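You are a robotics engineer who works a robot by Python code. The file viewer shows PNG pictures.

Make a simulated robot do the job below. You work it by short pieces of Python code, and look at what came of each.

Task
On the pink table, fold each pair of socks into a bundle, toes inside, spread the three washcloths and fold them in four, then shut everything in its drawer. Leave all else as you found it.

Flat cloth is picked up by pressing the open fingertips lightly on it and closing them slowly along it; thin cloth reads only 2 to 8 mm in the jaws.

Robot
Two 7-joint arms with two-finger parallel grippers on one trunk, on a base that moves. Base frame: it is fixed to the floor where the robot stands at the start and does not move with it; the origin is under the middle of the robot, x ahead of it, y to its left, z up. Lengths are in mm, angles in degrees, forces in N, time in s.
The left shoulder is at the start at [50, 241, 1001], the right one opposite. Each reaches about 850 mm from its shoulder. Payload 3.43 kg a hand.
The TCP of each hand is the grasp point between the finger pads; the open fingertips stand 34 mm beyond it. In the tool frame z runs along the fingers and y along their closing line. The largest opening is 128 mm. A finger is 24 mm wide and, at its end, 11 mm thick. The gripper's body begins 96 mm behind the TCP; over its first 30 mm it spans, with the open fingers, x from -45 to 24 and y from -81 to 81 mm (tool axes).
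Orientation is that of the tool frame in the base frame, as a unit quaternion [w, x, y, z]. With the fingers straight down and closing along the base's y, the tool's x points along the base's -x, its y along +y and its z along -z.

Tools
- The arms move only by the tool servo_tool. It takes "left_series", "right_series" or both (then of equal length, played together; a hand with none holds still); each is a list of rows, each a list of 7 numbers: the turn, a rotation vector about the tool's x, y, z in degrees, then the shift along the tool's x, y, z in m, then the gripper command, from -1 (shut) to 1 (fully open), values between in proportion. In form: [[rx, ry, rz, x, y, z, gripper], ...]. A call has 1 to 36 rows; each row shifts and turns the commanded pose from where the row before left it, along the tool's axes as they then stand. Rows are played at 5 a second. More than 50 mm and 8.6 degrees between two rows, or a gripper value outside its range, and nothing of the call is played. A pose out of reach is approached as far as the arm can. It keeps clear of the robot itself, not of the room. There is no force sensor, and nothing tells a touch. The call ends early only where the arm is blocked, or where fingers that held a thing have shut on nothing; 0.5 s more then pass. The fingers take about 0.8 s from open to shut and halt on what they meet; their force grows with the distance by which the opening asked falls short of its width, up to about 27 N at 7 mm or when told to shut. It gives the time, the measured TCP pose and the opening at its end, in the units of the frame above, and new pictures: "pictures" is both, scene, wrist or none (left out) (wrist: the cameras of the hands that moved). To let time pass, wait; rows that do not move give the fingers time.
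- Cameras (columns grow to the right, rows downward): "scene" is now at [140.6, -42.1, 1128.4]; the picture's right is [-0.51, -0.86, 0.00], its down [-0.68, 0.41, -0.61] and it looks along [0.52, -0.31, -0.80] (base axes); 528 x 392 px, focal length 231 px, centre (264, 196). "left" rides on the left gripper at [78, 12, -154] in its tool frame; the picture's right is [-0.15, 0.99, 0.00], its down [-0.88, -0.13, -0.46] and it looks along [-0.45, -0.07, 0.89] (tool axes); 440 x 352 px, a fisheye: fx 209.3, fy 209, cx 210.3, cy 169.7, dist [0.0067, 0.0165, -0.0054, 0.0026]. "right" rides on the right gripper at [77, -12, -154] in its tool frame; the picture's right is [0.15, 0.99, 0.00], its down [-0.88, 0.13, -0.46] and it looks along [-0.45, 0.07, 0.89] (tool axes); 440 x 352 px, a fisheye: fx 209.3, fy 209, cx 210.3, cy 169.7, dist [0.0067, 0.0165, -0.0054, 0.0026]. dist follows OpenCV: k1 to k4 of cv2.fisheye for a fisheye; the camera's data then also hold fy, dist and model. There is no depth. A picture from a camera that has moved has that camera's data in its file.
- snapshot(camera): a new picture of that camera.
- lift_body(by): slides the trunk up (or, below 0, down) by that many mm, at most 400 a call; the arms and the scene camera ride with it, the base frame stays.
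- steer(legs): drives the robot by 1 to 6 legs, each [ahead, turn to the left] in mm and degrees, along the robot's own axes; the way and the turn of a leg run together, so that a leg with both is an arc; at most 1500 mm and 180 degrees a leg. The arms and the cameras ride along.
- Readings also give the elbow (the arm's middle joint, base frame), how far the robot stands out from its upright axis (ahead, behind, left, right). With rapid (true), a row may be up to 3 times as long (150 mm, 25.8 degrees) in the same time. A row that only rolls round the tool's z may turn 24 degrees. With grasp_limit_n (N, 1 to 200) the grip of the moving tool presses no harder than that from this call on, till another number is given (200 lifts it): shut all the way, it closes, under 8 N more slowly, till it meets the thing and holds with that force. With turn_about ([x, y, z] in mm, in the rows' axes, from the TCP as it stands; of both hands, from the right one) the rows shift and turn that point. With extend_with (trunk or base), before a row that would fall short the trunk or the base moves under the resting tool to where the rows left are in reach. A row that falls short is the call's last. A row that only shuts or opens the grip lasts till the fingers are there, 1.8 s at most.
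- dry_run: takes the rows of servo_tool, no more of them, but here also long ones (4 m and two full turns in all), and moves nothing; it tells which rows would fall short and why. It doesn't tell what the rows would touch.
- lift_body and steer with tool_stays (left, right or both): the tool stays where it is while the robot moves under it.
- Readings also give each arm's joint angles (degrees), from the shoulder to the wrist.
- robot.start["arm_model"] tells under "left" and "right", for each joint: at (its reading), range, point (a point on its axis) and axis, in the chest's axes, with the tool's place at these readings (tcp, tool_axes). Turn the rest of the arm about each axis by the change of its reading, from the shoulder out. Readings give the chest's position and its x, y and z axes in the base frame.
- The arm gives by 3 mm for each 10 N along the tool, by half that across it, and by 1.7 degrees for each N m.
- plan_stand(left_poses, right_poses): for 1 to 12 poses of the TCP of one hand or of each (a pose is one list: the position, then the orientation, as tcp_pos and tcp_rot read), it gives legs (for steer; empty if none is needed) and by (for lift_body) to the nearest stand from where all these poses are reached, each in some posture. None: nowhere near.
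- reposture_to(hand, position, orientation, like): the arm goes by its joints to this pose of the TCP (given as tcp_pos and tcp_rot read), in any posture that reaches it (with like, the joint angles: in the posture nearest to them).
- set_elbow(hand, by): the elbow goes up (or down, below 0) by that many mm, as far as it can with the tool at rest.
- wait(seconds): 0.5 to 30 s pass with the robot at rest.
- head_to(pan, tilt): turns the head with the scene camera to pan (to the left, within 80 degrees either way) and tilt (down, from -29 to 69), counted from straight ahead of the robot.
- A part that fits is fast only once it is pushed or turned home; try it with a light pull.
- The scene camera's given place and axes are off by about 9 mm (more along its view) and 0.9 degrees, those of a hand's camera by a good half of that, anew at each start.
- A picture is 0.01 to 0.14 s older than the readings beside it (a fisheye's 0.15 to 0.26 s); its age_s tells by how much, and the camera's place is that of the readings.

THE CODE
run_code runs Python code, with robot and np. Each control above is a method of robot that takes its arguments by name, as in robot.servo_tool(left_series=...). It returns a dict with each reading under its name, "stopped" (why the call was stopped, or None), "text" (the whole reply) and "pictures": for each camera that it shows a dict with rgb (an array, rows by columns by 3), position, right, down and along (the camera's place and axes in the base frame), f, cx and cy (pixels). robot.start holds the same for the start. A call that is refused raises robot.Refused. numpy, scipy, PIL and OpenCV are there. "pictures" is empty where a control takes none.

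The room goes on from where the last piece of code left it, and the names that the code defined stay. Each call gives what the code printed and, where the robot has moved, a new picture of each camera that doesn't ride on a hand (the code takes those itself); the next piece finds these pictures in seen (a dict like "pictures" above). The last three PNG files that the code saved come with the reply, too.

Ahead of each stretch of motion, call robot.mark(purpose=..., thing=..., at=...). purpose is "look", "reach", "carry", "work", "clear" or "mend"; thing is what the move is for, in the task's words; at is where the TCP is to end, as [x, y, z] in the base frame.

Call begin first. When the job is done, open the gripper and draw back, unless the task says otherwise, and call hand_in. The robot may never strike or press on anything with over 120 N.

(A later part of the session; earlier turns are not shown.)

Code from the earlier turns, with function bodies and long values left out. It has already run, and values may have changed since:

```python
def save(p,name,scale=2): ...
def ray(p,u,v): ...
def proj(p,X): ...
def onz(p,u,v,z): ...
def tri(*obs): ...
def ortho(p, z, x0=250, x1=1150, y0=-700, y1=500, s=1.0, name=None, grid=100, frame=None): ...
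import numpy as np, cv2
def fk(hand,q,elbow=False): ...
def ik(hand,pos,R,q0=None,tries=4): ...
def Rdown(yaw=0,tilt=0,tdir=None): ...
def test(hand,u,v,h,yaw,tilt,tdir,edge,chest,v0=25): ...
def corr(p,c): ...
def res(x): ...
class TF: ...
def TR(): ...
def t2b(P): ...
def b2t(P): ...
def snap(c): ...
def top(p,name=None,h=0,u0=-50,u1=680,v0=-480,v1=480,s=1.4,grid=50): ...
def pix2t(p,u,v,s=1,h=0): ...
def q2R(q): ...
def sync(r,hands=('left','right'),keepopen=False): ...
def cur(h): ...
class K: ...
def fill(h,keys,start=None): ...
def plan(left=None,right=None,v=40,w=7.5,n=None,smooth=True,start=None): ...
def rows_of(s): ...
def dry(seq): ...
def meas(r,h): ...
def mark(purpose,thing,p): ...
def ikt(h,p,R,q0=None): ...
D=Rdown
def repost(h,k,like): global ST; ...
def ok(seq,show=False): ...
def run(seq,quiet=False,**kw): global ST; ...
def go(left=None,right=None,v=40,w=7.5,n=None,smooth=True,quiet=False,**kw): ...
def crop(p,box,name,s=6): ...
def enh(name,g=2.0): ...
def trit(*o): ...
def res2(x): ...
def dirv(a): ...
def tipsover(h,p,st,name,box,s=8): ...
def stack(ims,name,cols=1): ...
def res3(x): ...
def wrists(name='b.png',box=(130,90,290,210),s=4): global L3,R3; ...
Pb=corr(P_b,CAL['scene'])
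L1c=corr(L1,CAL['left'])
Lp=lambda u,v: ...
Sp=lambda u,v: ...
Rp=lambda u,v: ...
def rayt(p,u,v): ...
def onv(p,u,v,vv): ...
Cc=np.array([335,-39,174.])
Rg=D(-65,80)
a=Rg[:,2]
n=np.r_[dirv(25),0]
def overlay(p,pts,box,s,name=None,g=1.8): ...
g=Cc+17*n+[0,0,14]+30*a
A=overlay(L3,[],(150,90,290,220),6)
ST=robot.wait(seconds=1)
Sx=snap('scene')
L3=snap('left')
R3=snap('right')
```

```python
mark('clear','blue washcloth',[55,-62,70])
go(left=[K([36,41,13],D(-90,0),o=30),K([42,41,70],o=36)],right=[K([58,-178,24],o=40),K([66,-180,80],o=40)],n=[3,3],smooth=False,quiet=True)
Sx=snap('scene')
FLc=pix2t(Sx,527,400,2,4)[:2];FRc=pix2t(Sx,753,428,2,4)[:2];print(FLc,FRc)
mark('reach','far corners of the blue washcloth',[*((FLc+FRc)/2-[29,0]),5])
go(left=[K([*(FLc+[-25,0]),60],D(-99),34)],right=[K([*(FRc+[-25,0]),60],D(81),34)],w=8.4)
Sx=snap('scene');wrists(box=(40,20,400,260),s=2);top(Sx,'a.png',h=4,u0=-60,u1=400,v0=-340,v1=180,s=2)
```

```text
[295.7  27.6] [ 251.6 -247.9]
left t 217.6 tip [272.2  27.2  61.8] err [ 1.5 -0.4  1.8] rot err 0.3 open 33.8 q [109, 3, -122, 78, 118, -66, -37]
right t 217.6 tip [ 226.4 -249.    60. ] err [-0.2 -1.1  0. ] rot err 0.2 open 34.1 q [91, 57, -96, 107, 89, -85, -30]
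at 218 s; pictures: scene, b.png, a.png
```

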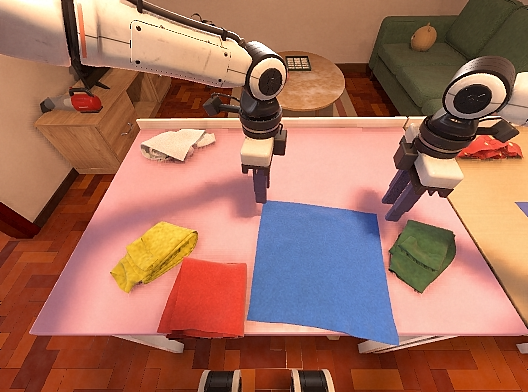

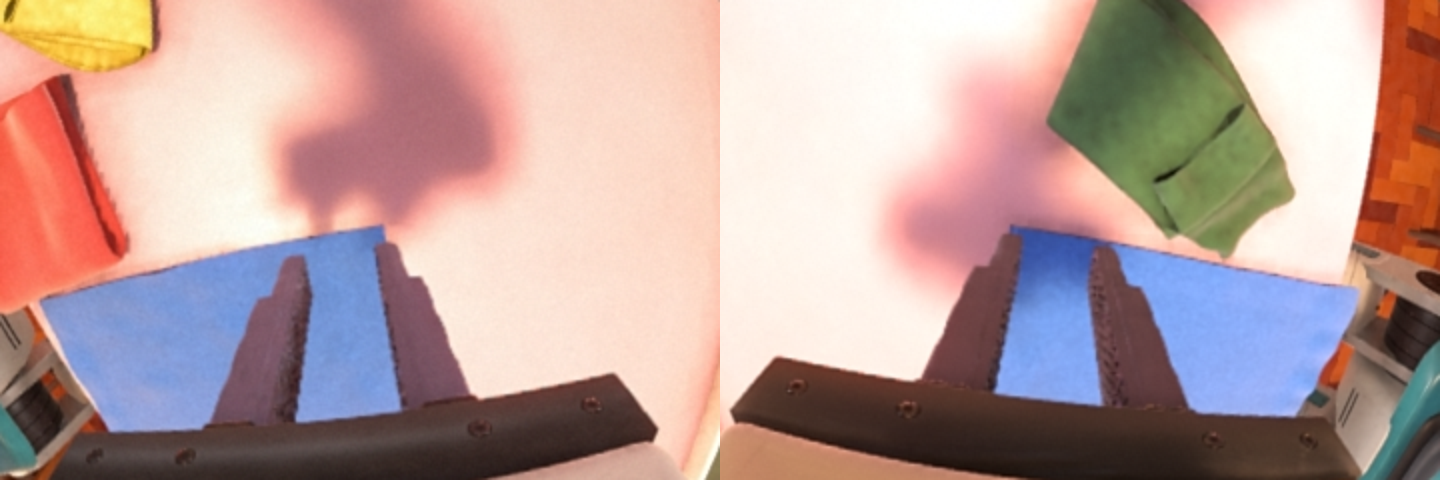

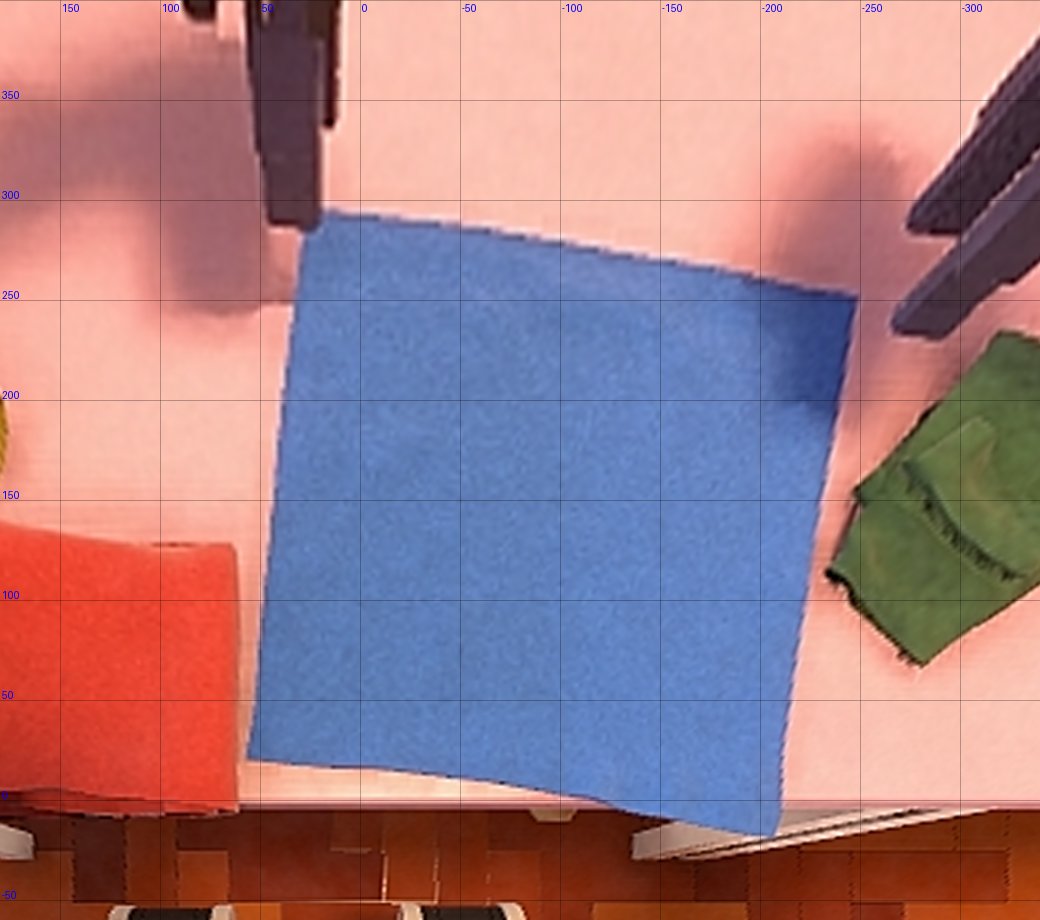

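```python
print(pix2t(L3,40+384/2,20+225/2,1,4),pix2t(R3,40+(1011-720)/2,20+225/2,1,4),pix2t(L3,40+39/2,20+301/2,1,4),pix2t(R3,40+(1357-720)/2,20+287/2,1,0))
sync(ST,keepopen=True)
FLc=np.array([295,27.6]);FRc=np.array([252.,-249]); dL=dirv(174); dR=dirv(171)
a=FLc+29*dL+14*dirv(-97); b=FRc+29*dR+14*dirv(80)
go(left=[K([*a,20],D(-96),34),K([*a,2.6])],right=[K([*b,20],D(81),34),K([*b,2.6])],n=[2,2])
go(left=[K([*(a+13*dL),2.6],o=0),K([*(a+13*dL),3],o=0)],right=[K([*(b+13*dR),2.6],o=0),K([*(b+13*dR),3],o=0)],n=[7,2],smooth=False)
wrists()
```

```text
[299.1  25.9   4. ] [ 255.4 -251.3    4. ] [24.5 56.4  4. ] [ -11.2 -204.8    0. ]
left t 218.9 tip [264.6  16.7   4.9] err [ 0.1 -0.1  2.3] rot err 0.6 open 33.8 q [104, 0, -126, 77, 115, -60, -31]
right t 218.9 tip [ 226.1 -231.     4.8] err [ 0.4 -0.3  2.2] rot err 0.3 open 34.1 q [85, 53, -98, 106, 84, -80, -28]
left t 221.0 tip [253.2  17.1   5.4] err [ 1.7 -1.   2.4] rot err 0.7 open 5.3 q [105, 1, -126, 80, 114, -58, -28]
right t 221.0 tip [ 214.1 -228.4    5.1] err [1.1 0.3 2.1] rot err 0.5 open 5.6 q [85, 55, -98, 109, 83, -80, -25]
at 221 s; pictures: scene, b.png
```

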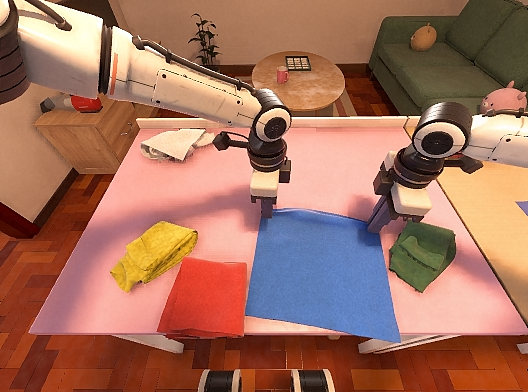

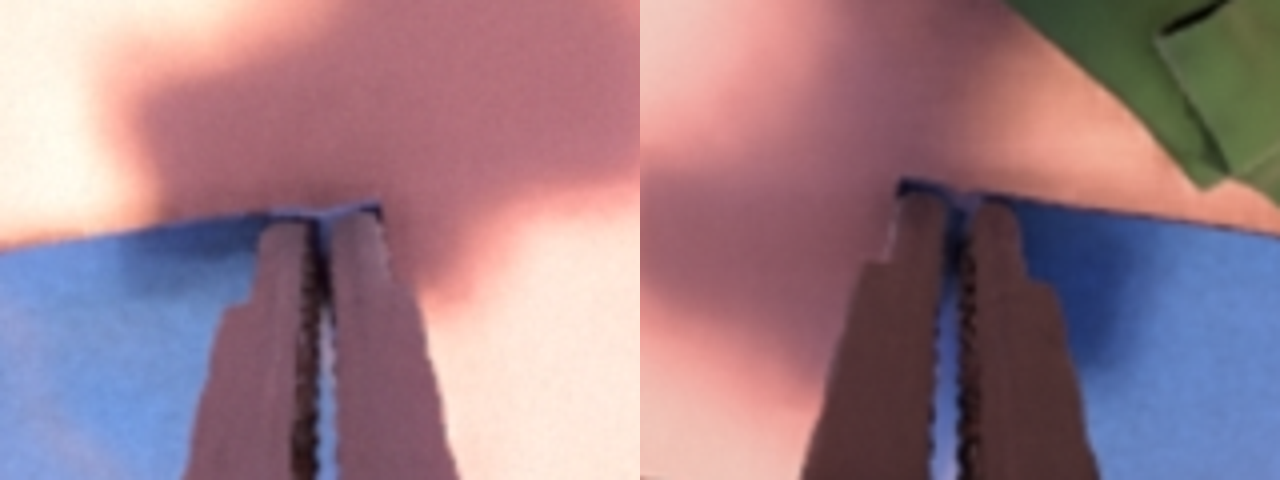

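```python
def arc(p0,p1,hs,ts=(.1,.35,.66,.9,1)): return [np.r_[p0+(np.array(p1)-p0)*t,h] for t,h in zip(ts,hs)]
a0=cur('left').p[:2];b0=cur('right').p[:2]; a1=np.array([67,39.5]); b1=np.array([33.,-203])
hs=(42,80,78,45,15)
mark('work','fold the blue washcloth in half',[50,-82,15])
go(left=[K(p) for p in arc(a0,a1,hs)],right=[K(p,D(81,t,171)) for p,t in zip(arc(b0,b1,hs),(0,0,2,7,8))],v=24)
wrists('c.png',box=(100,60,340,240),s=3)
mark('clear','blue washcloth',[50,-82,65])
go(left=[K([*(a1+11*dL),18],o=30),K([*(a1+8*dL),65],o=32)],right=[K([*(b1+11*dR),19],D(81,10,171),o=30),K([*(b1+8*dR),65],o=32)],n=[3,3],smooth=False,quiet=True)
wrists(box=(100,60,340,240),s=3);Sx=snap('scene');crop(Sx,(220,230,430,370),'a.png',6);enh('a.png',1.8)
```

```text
left t 224.1 tip [66.7 39.2 14.4] err [-0.3 -0.3 -0.6] rot err 0.4 open 5.3 q [121, -1, -129, 122, 102, -43, 10]
right t 224.1 tip [  32.7 -203.3   15. ] err [-0.3 -0.3  0. ] rot err 0.3 open 5.3 q [84, 65, -102, 140, 83, -82, -6]
at 226 s; pictures: scene, c.png, b.png, a.png
```

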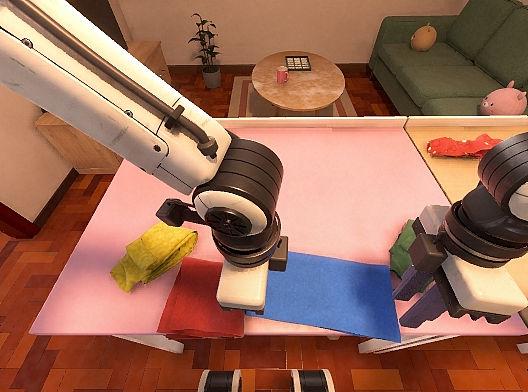

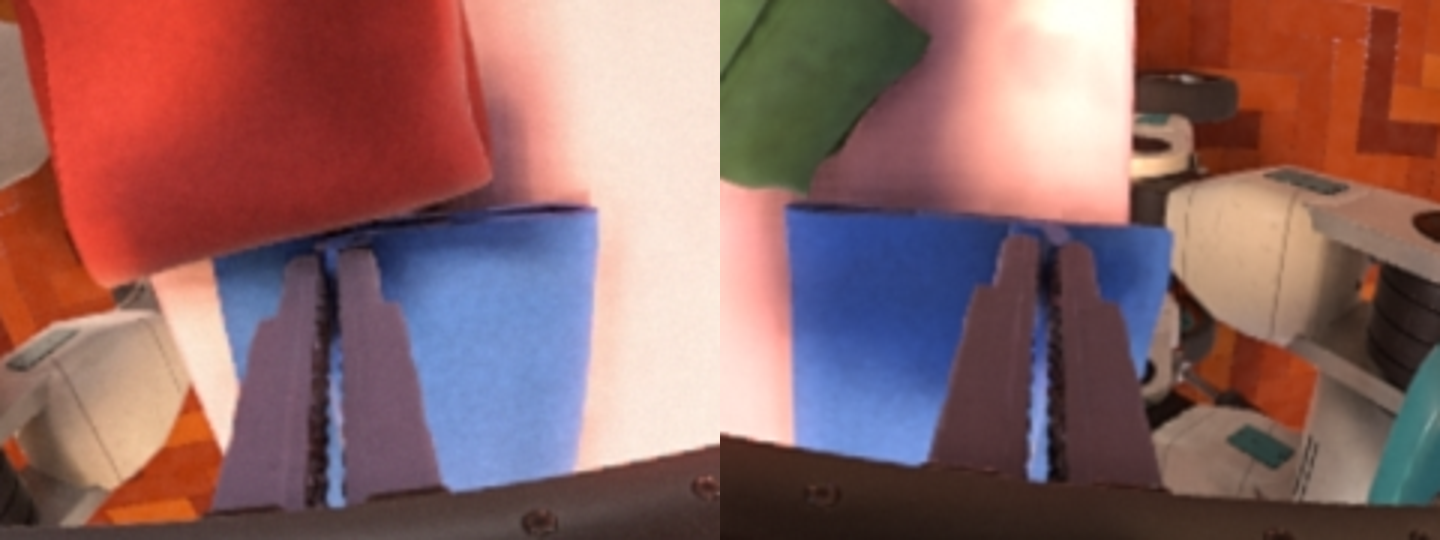

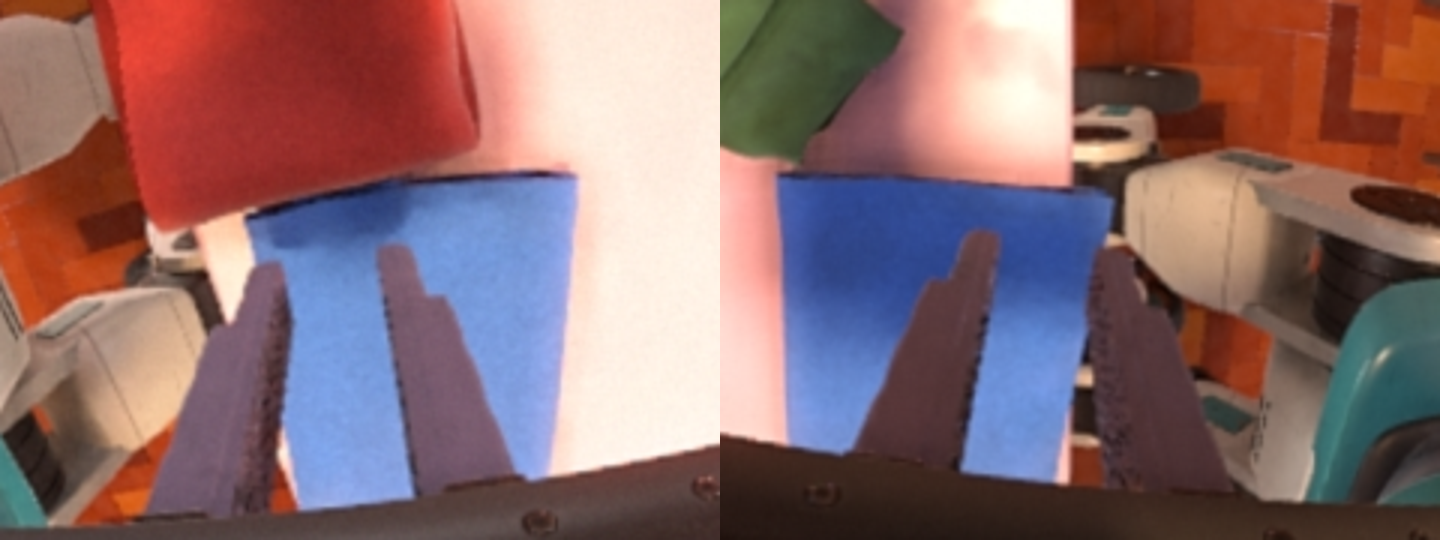

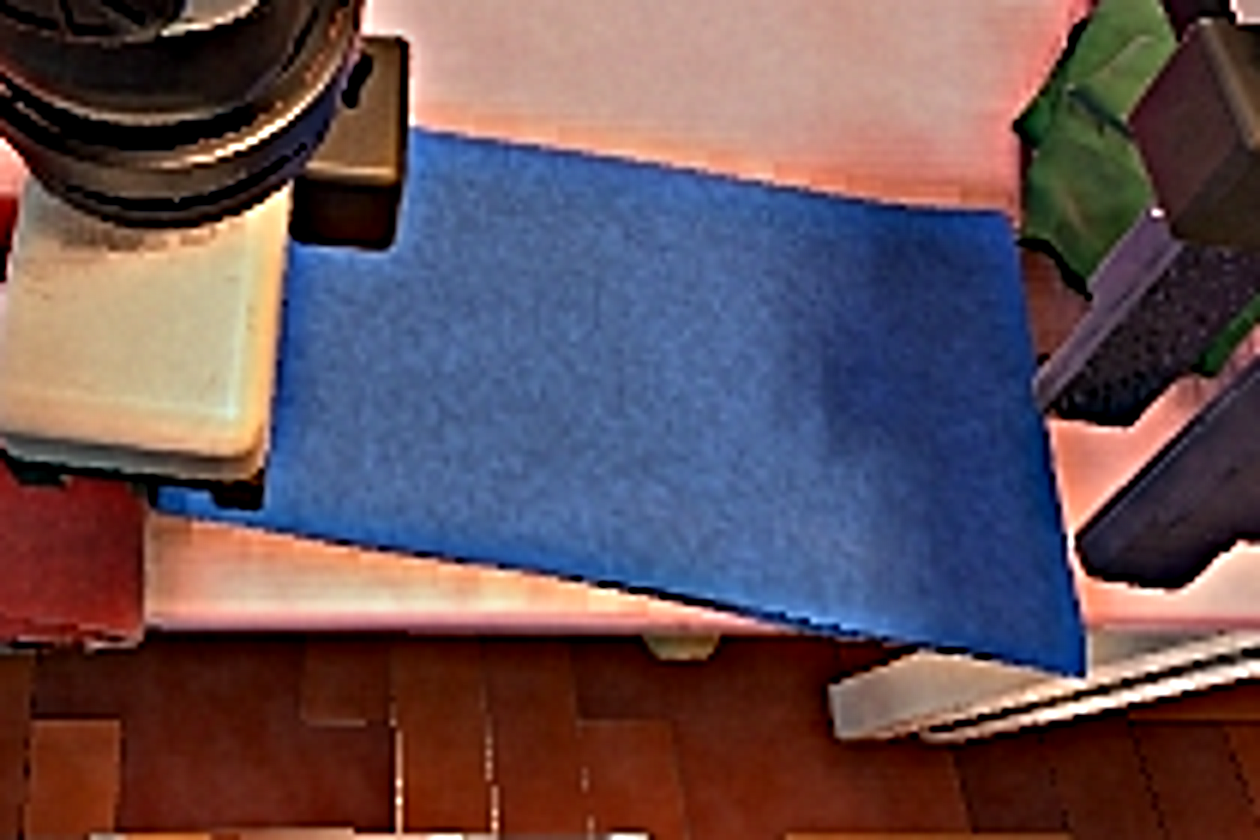

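```python
E=[pix2t(L3,100+247/3,60+217/3,1,8),pix2t(L3,100+577/3,60+177/3,1,8),pix2t(R3,100+(1113-720)/3,60+197/3,1,6),pix2t(R3,100+(778-720)/3,60+176/3,1,8)];print(E)
print([pix2t(Sx,220+u/6,230+v/6,1,8) for u,v in [(152,505),(412,128),(1086,676),(1010,213)]])
```

```text
[array([27.3, 55.7,  8. ]), array([166.1,  40.4,   8. ]), array([ -13.8, -208.5,    6. ]), array([ 122.9, -229. ,    8. ])]
[array([29.6, 59.8,  8. ]), array([153. , -27.5,   8. ]), array([ -14.7, -209. ,    8. ]), array([ 121.1, -232. ,    8. ])]
at 226 s; pictures: none, as the robot has not moved
```

```python
sync(ST,keepopen=True)
mL=np.array([97,49.]); mR=np.array([54,-219.5]); d=dirv(-96.6); d2=dirv(-98.8); c=mL+33*d
mark('reach','left end of the blue washcloth',[*c,7])
go(left=[K([200,200,120],D(-50,5,0)),K([300,290,130],D(-10,15,0),40)],right=[K([75,-90,60],D(35,3,171),42),K([*c,24],D(-6.6),42)],w=8.4)
go(right=[K([*c,5.8])],n=2)
go(right=[K([*(c+13*d),5.8],o=0),K([*(c+13*d),6.2],o=0)],n=[8,2],smooth=False)
R3=snap('right');crop(R3,(120,40,320,220),'b.png',4);enh('b.png',1.6)
```

```text
left t 228.6 tip [299.6 290.3 129.3] err [-0.4  0.3 -0.7] rot err 0.3 open 38.4 q [122, 50, -125, 105, 96, -66, 40]
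right t 228.6 tip [92.8 16.6 24.1] err [-0.4  0.4  0.1] rot err 0.2 open 40.3 q [86, 15, -98, 117, 83, -84, 109]
right t 229.3 tip [93.1 16.5  8.1] err [-0.1  0.3  2.3] rot err 0.4 open 40.3 q [85, 15, -100, 116, 80, -82, 109]
right t 231.4 tip [91.5  5.7  9.2] err [-0.2  2.4  3. ] rot err 0.5 open 8.7 q [85, 17, -100, 118, 80, -82, 109]
at 231 s; pictures: scene, b.png
```

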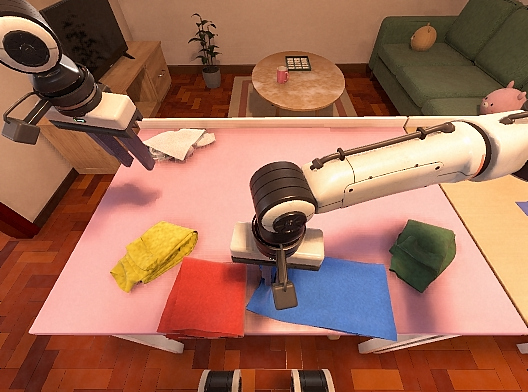

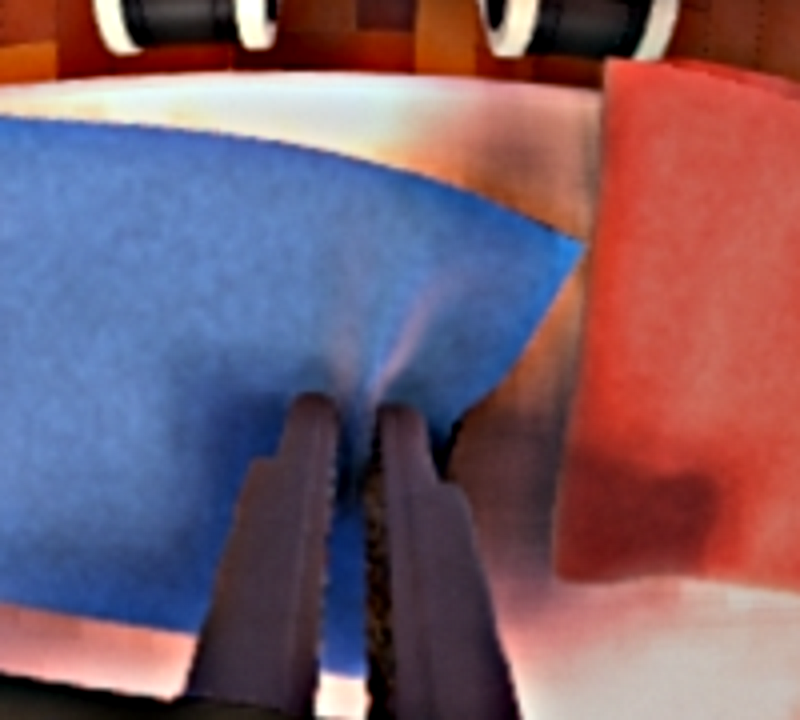

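```python
a0=cur('right').p[:2]; a1=mR-51*d2
mark('work','fold the blue washcloth in four',[*a1,24])
go(right=[K(p,D(y,t,81)) for p,y,t in zip(arc(a0,a1,(42,82,82,50,24)),(-6.6,-7,-8,-8.8,-8.8),(0,6,16,26,30))],v=24)
R3=snap('right');crop(R3,(110,40,330,220),'b.png',4);enh('b.png',1.6);Sx=snap('scene');crop(Sx,(250,220,430,370),'a.png',5);enh('a.png',1.6)
```

```text
dry 13 rows: right hand would fall short: row 9 (row 9: joint 4 at its end (1 is at the shoulder); short by 10.0 mm and 2.0 degrees; another posture of the arm reaches the last pose; with extend_with the robot looks for a place from which the rows are in reach)
Traceback (most recent call last):
  File "code78", line 4, in <module>
    go(right=[K(p,D(y,t,81)) for p,y,t in zip(arc(a0,a1,(42,82,82,50,24)),(-6.6,-7,-8,-8.8,-8.8),(0,6,16,26,30))],v=24)
    ~~^^^^^^^^^^^^^^^^^^^^^^^^^^^^^^^^^^^^^^^^^^^^^^^^^^^^^^^^^^^^^^^^^^^^^^^^^^^^^^^^^^^^^^^^^^^^^^^^^^^^^^^^^^^^^^^^^
RuntimeError: dry run falls short; nothing moved
at 231 s; pictures: scene
```

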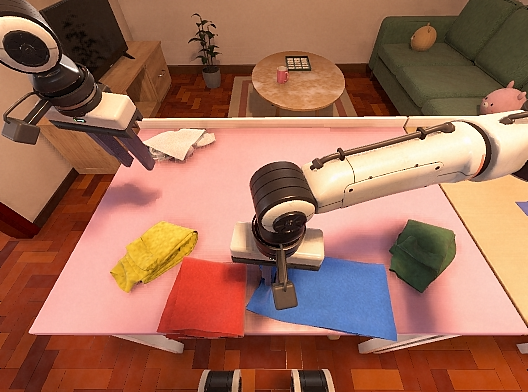

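```python
go(right=[K(p,D(y,t,td)) for p,y,t,td in zip(arc(a0,a1,(42,82,82,50,24)),(-6.6,-7,-8,-8.8,-8.8),(0,6,16,26,30),(81,110,108,96,86))],v=24)
R3=snap('right');crop(R3,(110,40,330,220),'b.png',4);enh('b.png',1.6);Sx=snap('scene');crop(Sx,(250,220,430,370),'a.png',5);enh('a.png',1.6)
```

```text
right t 234.5 tip [  61.4 -168.6   24.8] err [-0.4  0.5  0.8] rot err 0.2 open 7.8 q [71, 87, -94, 139, 91, -51, 54]
at 235 s; pictures: scene, b.png, a.png
```

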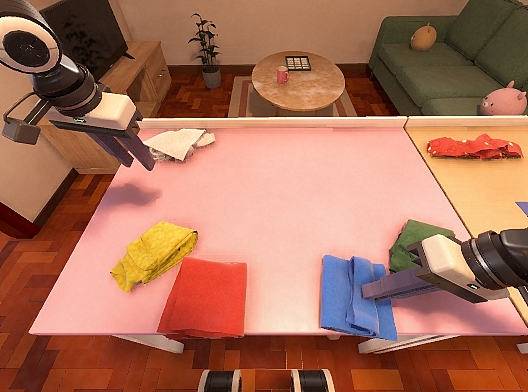

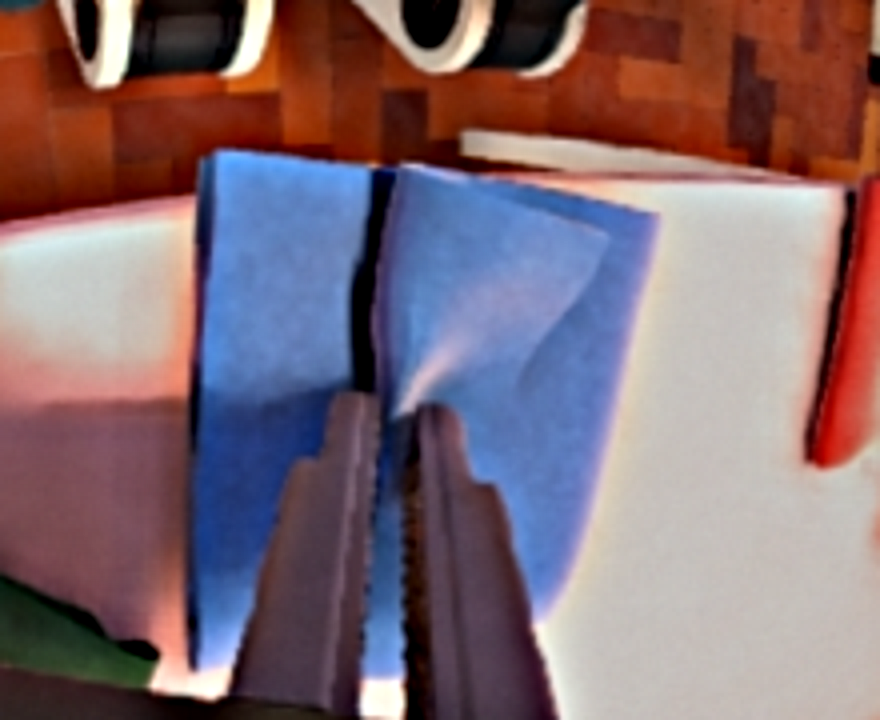

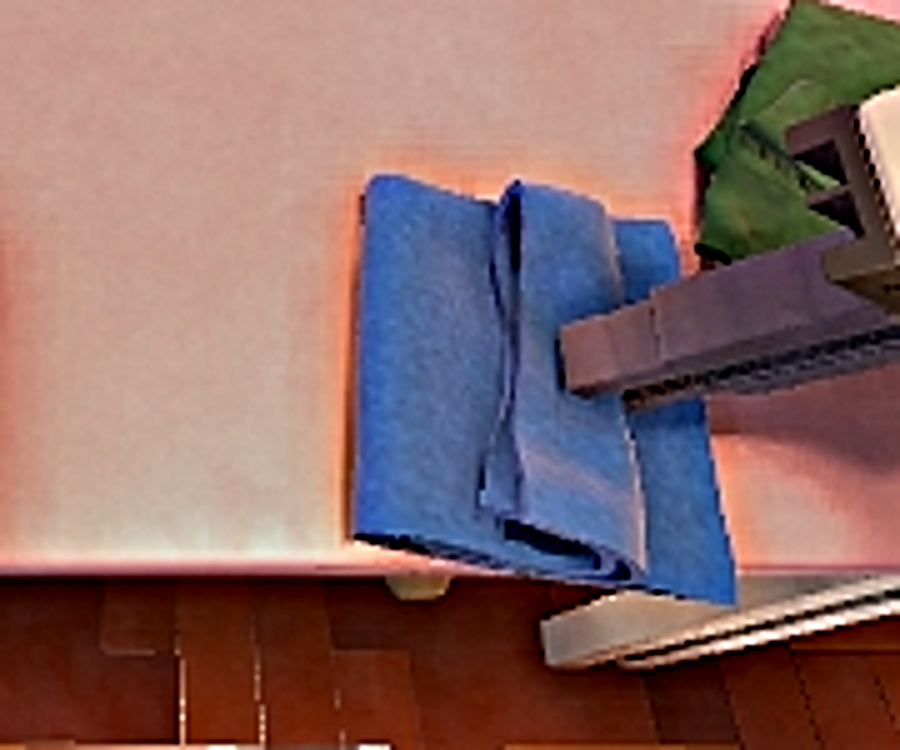

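```python
mark('clear','blue washcloth',[80,-215,100])
go(right=[K([*(a1+7*d2),32],o=32),K([*(a1+30*d2),65],D(-8.8,26,96),o=40),K([110,-215,110],D(-8.8,18,100),o=40)],n=[3,2,2],smooth=False)
R3=snap('right');crop(R3,(110,20,330,200),'b.png',4);enh('b.png',1.6);Sx=snap('scene');crop(Sx,(250,220,430,370),'a.png',5);enh('a.png',1.6)
```

```text
right t 236.7 tip [ 109.7 -215.1  110.6] err [-0.3 -0.1  0.6] rot err 0.2 open 40.0 q [87, 78, -83, 129, 105, -82, 59]
at 237 s; pictures: scene, b.png, a.png
```

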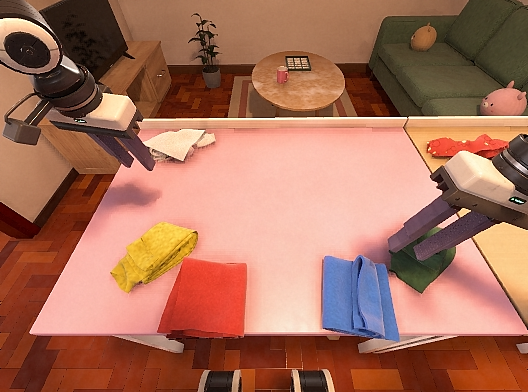

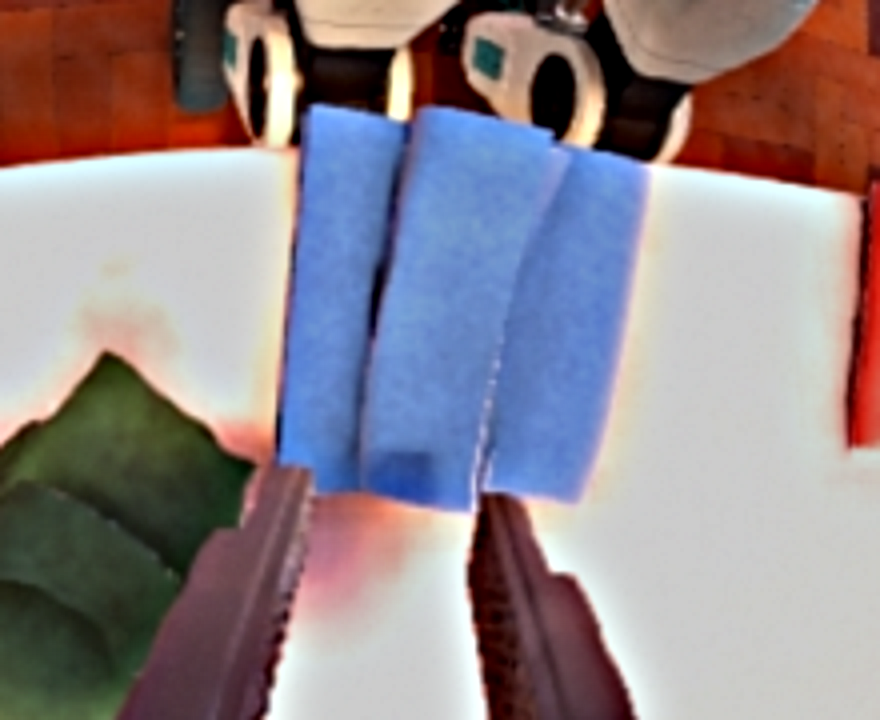

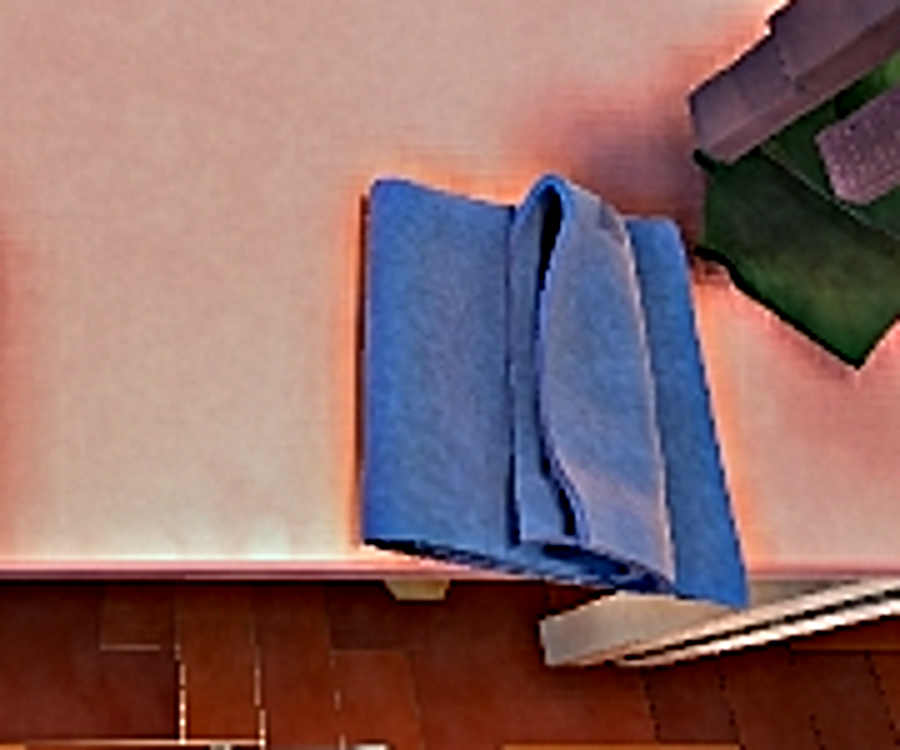

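```python
Sp=lambda u,v:(Sx,250+u/5,220+v/5); Rp=lambda u,v:(R3,110+u/4,20+v/4)
for nm,s_,r_ in [('loop',(548,175),(478,512)),('inner near',(585,537),(552,130)),('outer near',(520,545),(568,150)),('spine near',(365,542),(650,167)),('spine far',(378,180),(583,502)),('turn near',(672,590),(420,108)),('turn far',(625,215),(362,492)),('end near',(746,606),(308,104))]:
    print(nm,trit(Sp(*s_),Rp(*r_)))
crop(R3,(175,35,285,160),'b.png',8);enh('b.png',2.2)
```

```text
loop (array([ 131., -164.,   43.]), [2.1, 2.1])
inner near (array([   2., -141.,   49.]), [0.6, 0.6])
outer near (array([   5., -126.,   30.]), [2.3, 2.3])
spine near (array([  7., -78.,  12.]), [0.8, 0.8])
spine far (array([ 142., -104.,   13.]), [2.1, 2.1])
turn near (array([  -8., -176.,   21.]), [1.8, 1.8])
turn far (array([ 125., -200.,   21.]), [3.5, 3.5])
end near (array([ -11., -210.,    0.]), [0.9, 0.9])
at 237 s; pictures: b.png
```

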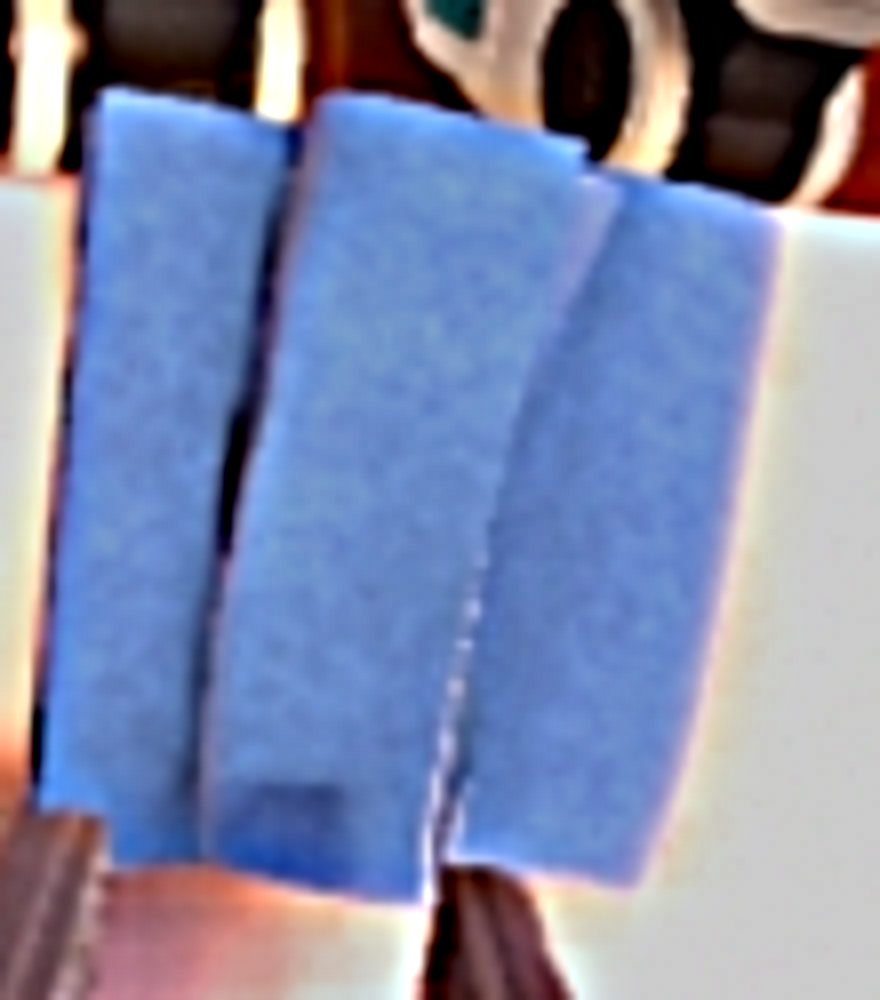

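```python
p0=np.array([72,-107.]); dd=dirv(-99)
mark('mend','turned-back end of the blue washcloth',[*(p0+80*dd),32])
go(right=[K([*(p0+[8,-5]),65],D(-9,6,-130),o=0),K([*p0,23],D(-9,8,-120),o=0)],v=[45,18],quiet=True)
go(right=[K([*(p0+45*dd),23]),K([*(p0+70*dd),28]),K([*(p0+85*dd+[8,0]),70],D(-9,10,-150))],v=[12,12,20])
R3=snap('right');crop(R3,(110,20,330,200),'b.png',4);enh('b.png',1.6);Sx=snap('scene');crop(Sx,(250,220,430,370),'a.png',5);enh('a.png',1.6)
```

```text
right t 240.8 tip [  66.7 -190.7   70. ] err [0.  0.3 0. ] rot err 0.3 open 0.0 q [91, 54, -95, 133, 95, -93, 88]
at 241 s; pictures: scene, b.png, a.png
```

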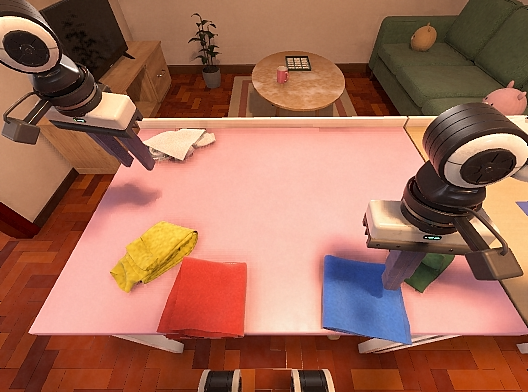

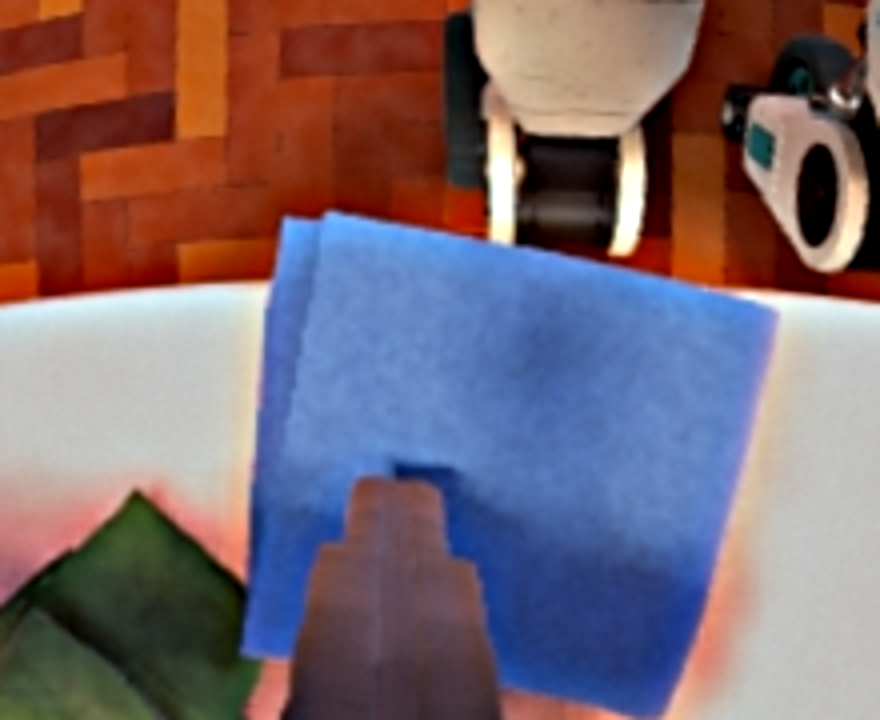

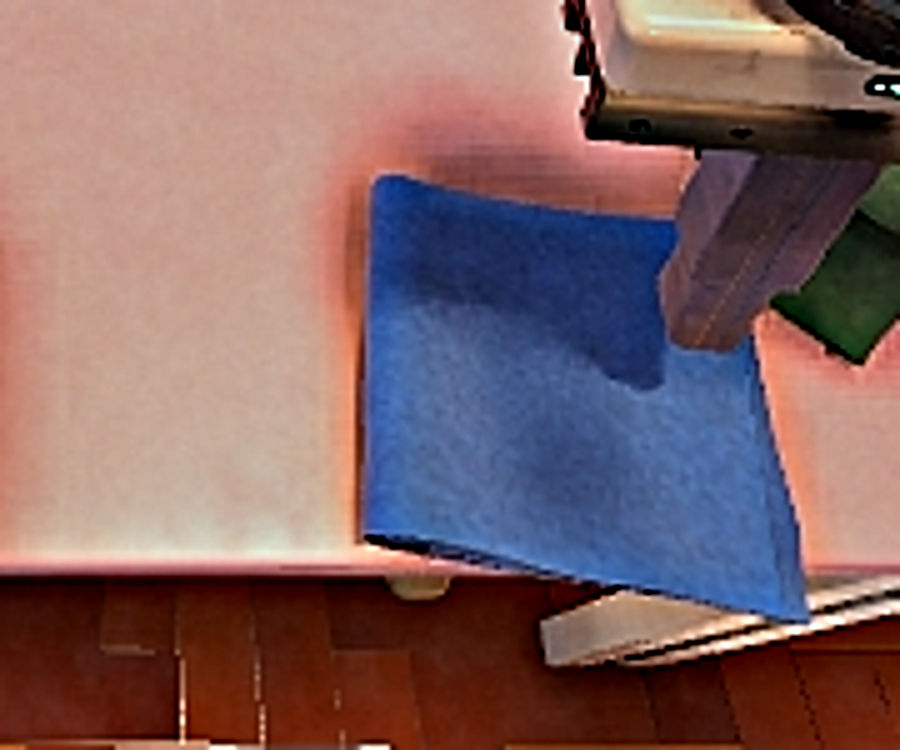

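```python
L3=snap('left');Sx=snap('scene')
print(meas(ST,'left'))
crop(L3,(130,130,330,250),'b.png',6);enh('b.png',2)
crop(Pb,(132,120,222,170),'a.png',14);enh('a.png',2)
```

```text
[299.76898398 290.23257963 129.61456573]
at 241 s; pictures: b.png, a.png
```

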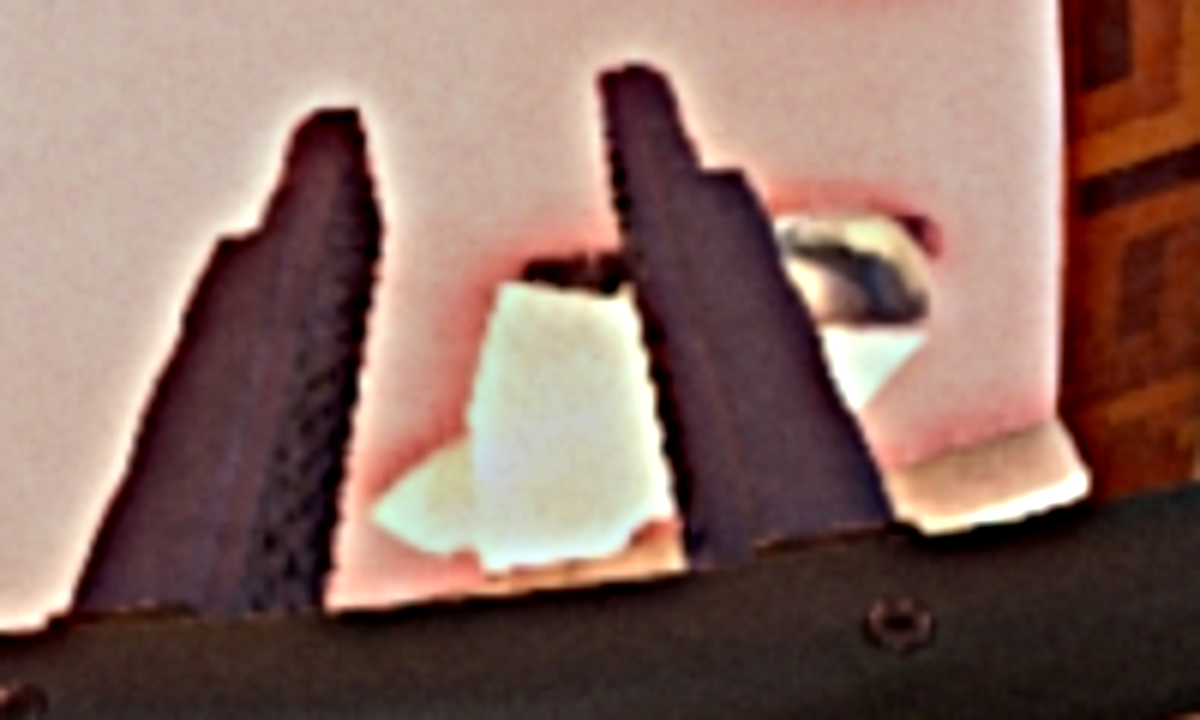

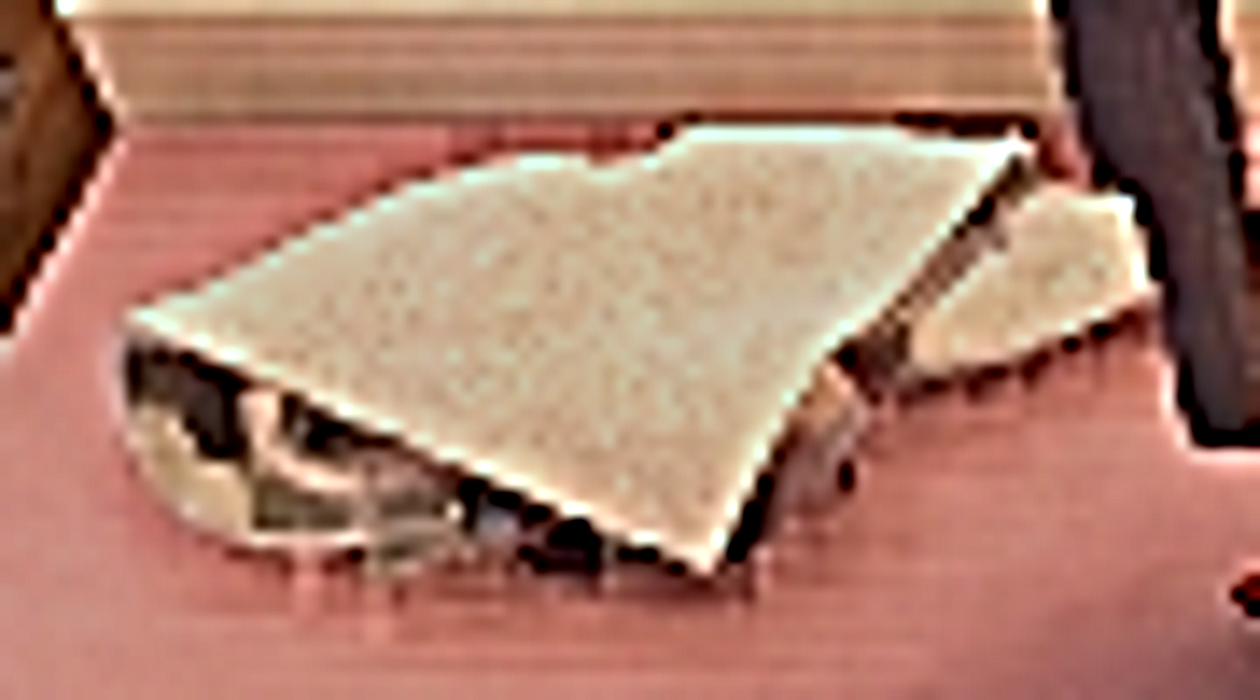

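```python
Pp=lambda u,v:(Pb,132+u/14,120+v/14); Lp=lambda u,v:(L3,130+u/6,130+v/6)
for nm,s_,l_ in [('corner',(712,573),(503,283)),('left',(128,318),(925,333)),('back',(1030,145),(483,572)),('low right',(1150,270),(372,515)),('low left',(260,545),(880,217))]:
    print(nm,trit(Pp(*s_),Lp(*l_)))
print(trit(Pp(712,573),(L1c,746/2,376/2)),trit(Pp(128,318),(L1c,746/2,376/2)))
```

```text
corner (array([434., 262.,  13.]), [1.8, 1.8])
left (array([474., 383.,  47.]), [1.0, 1.0])
back (array([560., 213.,  28.]), [2.3, 2.3])
low right (array([526., 183.,  18.]), [0.6, 0.6])
low left (array([492., 391., -29.]), [3.6, 3.6])
(array([324., 209., 171.]), [43.1, 43.1]) (array([476., 385.,  46.]), [1.1, 1.1])
at 241 s; pictures: none, as the robot has not moved
```

```python
sync(ST,keepopen=True)
Wc=np.array([434,262,13.]); Rg=D(-65,63,25); dg=np.r_[dirv(25),0]
def lowfinger(R,o):  # offset from tip centre to the lower finger's pad edge and to its lowest edge
    y=R[:,1]*(-1 if R[2,1]>0 else 1); return y*o/2, y*(o/2+11)
pad,low=lowfinger(Rg,32); print(pad.round(1),low.round(1))
pre=np.r_[Wc[:2],0]-22*dg-np.r_[pad[:2],0]+[0,0,-low[2]+3]
mark('reach','corner of the white washcloth',Wc)
seq=plan(left=[K(pre-15*dg+[0,0,35],D(-62,58,25),32),K(pre,Rg,32)],v=[40,15]); print(ok(seq,True),ikt('left',pre,Rg))
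```

```text
[ -6.6  -3.1 -14.3] [-11.1  -5.2 -24.1]
dry 13 rows: every row is in reach
True (0.0, [97, 16, -141, 96, 29, -76, 48])
at 241 s; pictures: scene
```

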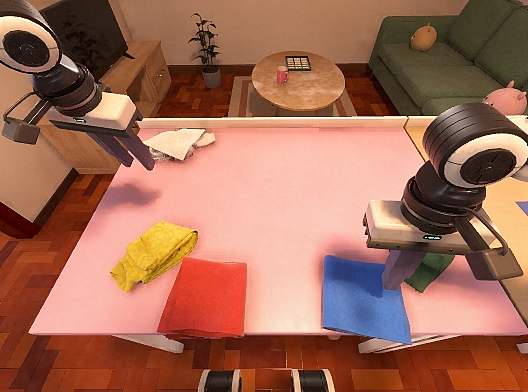

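```python
run(seq)
L3=snap('left');Sx=snap('scene')
stack([overlay(L3,[Wc],(140,80,300,220),5),overlay(Sx,[Wc],(130,110,230,197),8)],'a.png',2)
```

```text
left t 243.9 tip [421.2 255.2  27.7] err [ 0.6 -0.6  0.7] rot err 0.4 open 32.2 q [88, 25, -125, 97, 19, -81, 36]
at 244 s; pictures: scene, a.png
```

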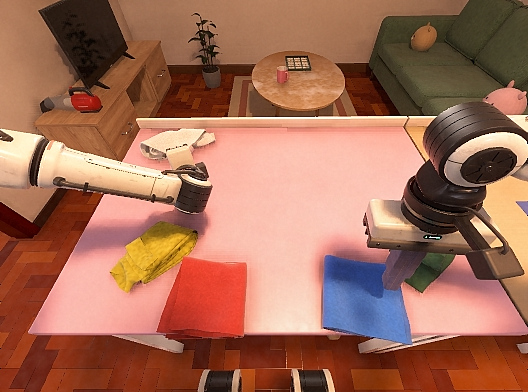

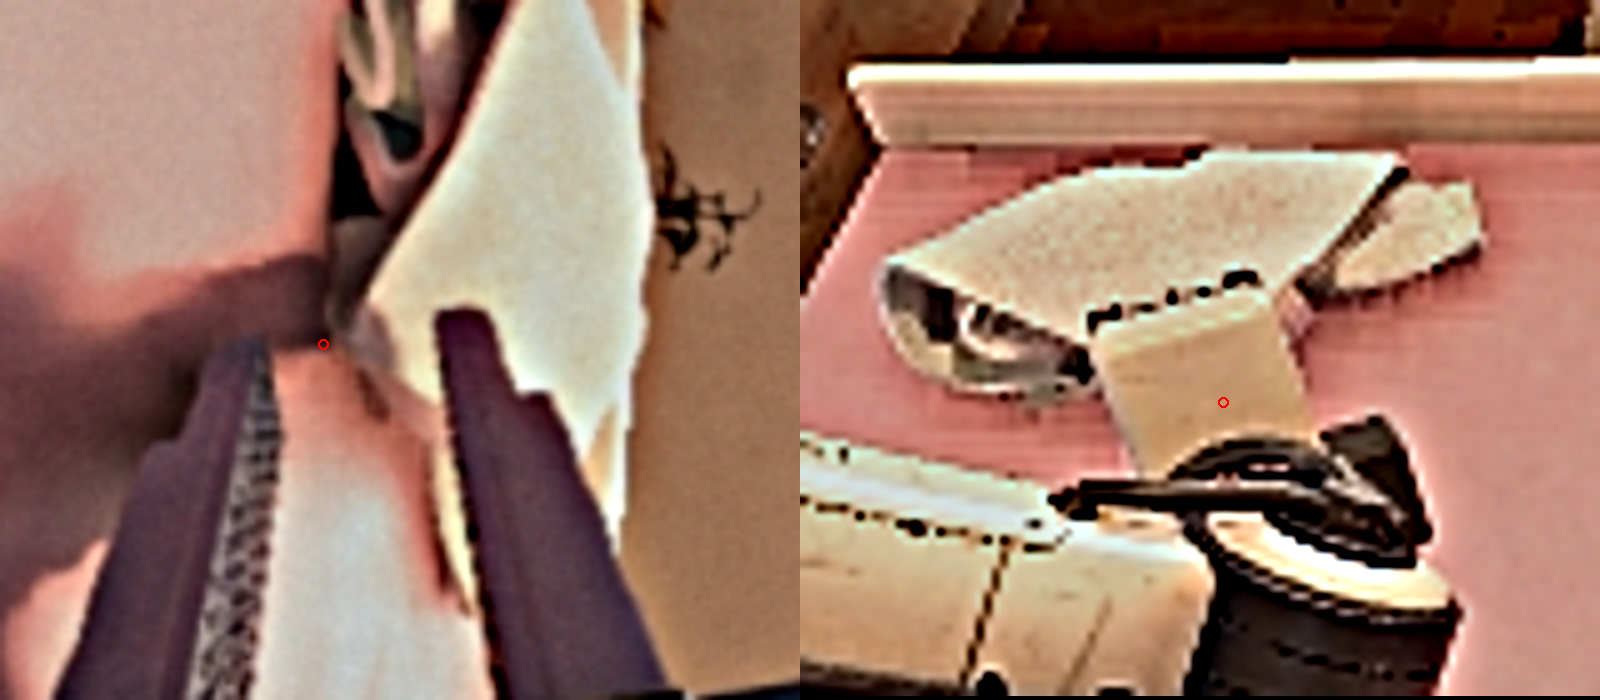

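```python
print(trit(Pp(712,573),(L3,213.2,140)))
crop(L3,(170,90,270,190),'a.png',10);enh('a.png',2)
```

```text
(array([437., 268.,  16.]), [6.8, 6.8])
at 244 s; pictures: a.png
```

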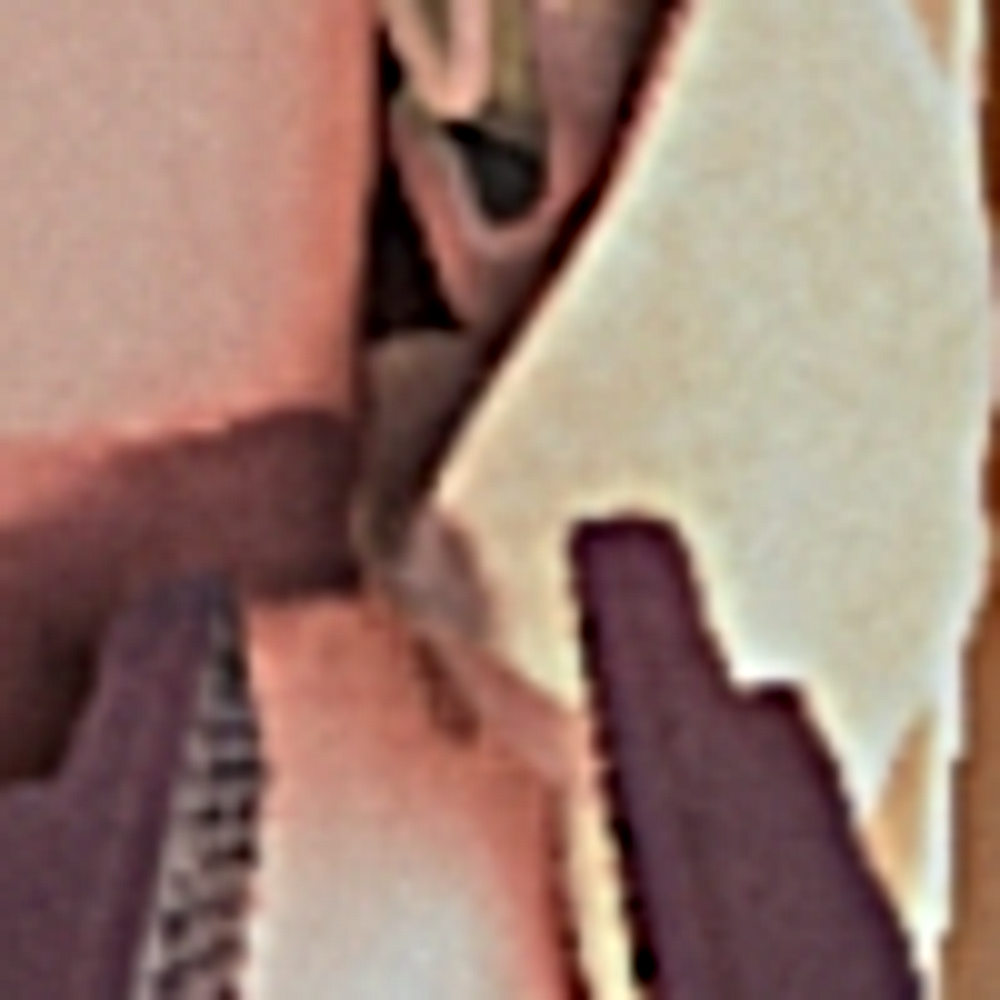

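```python
for uv in [(209.5,148),(211,150),(206,144)]: print(uv,trit(Pp(712,573),(L3,*uv)))
print(onv(L3,205.5,140,270),pix2t(L3,206,145,1,0),pix2t(L3,207,125,1,0))
```

```text
(209.5, 148) (array([429., 262.,  19.]), [2.7, 2.7])
(211, 150) (array([425., 260.,  23.]), [2.8, 2.8])
(206, 144) (array([439., 266.,   9.]), [2.3, 2.3])
[404. 270.  30.] [459.4 267.1   0. ] [459.3 291.7   0. ]
at 244 s; pictures: none, as the robot has not moved
```

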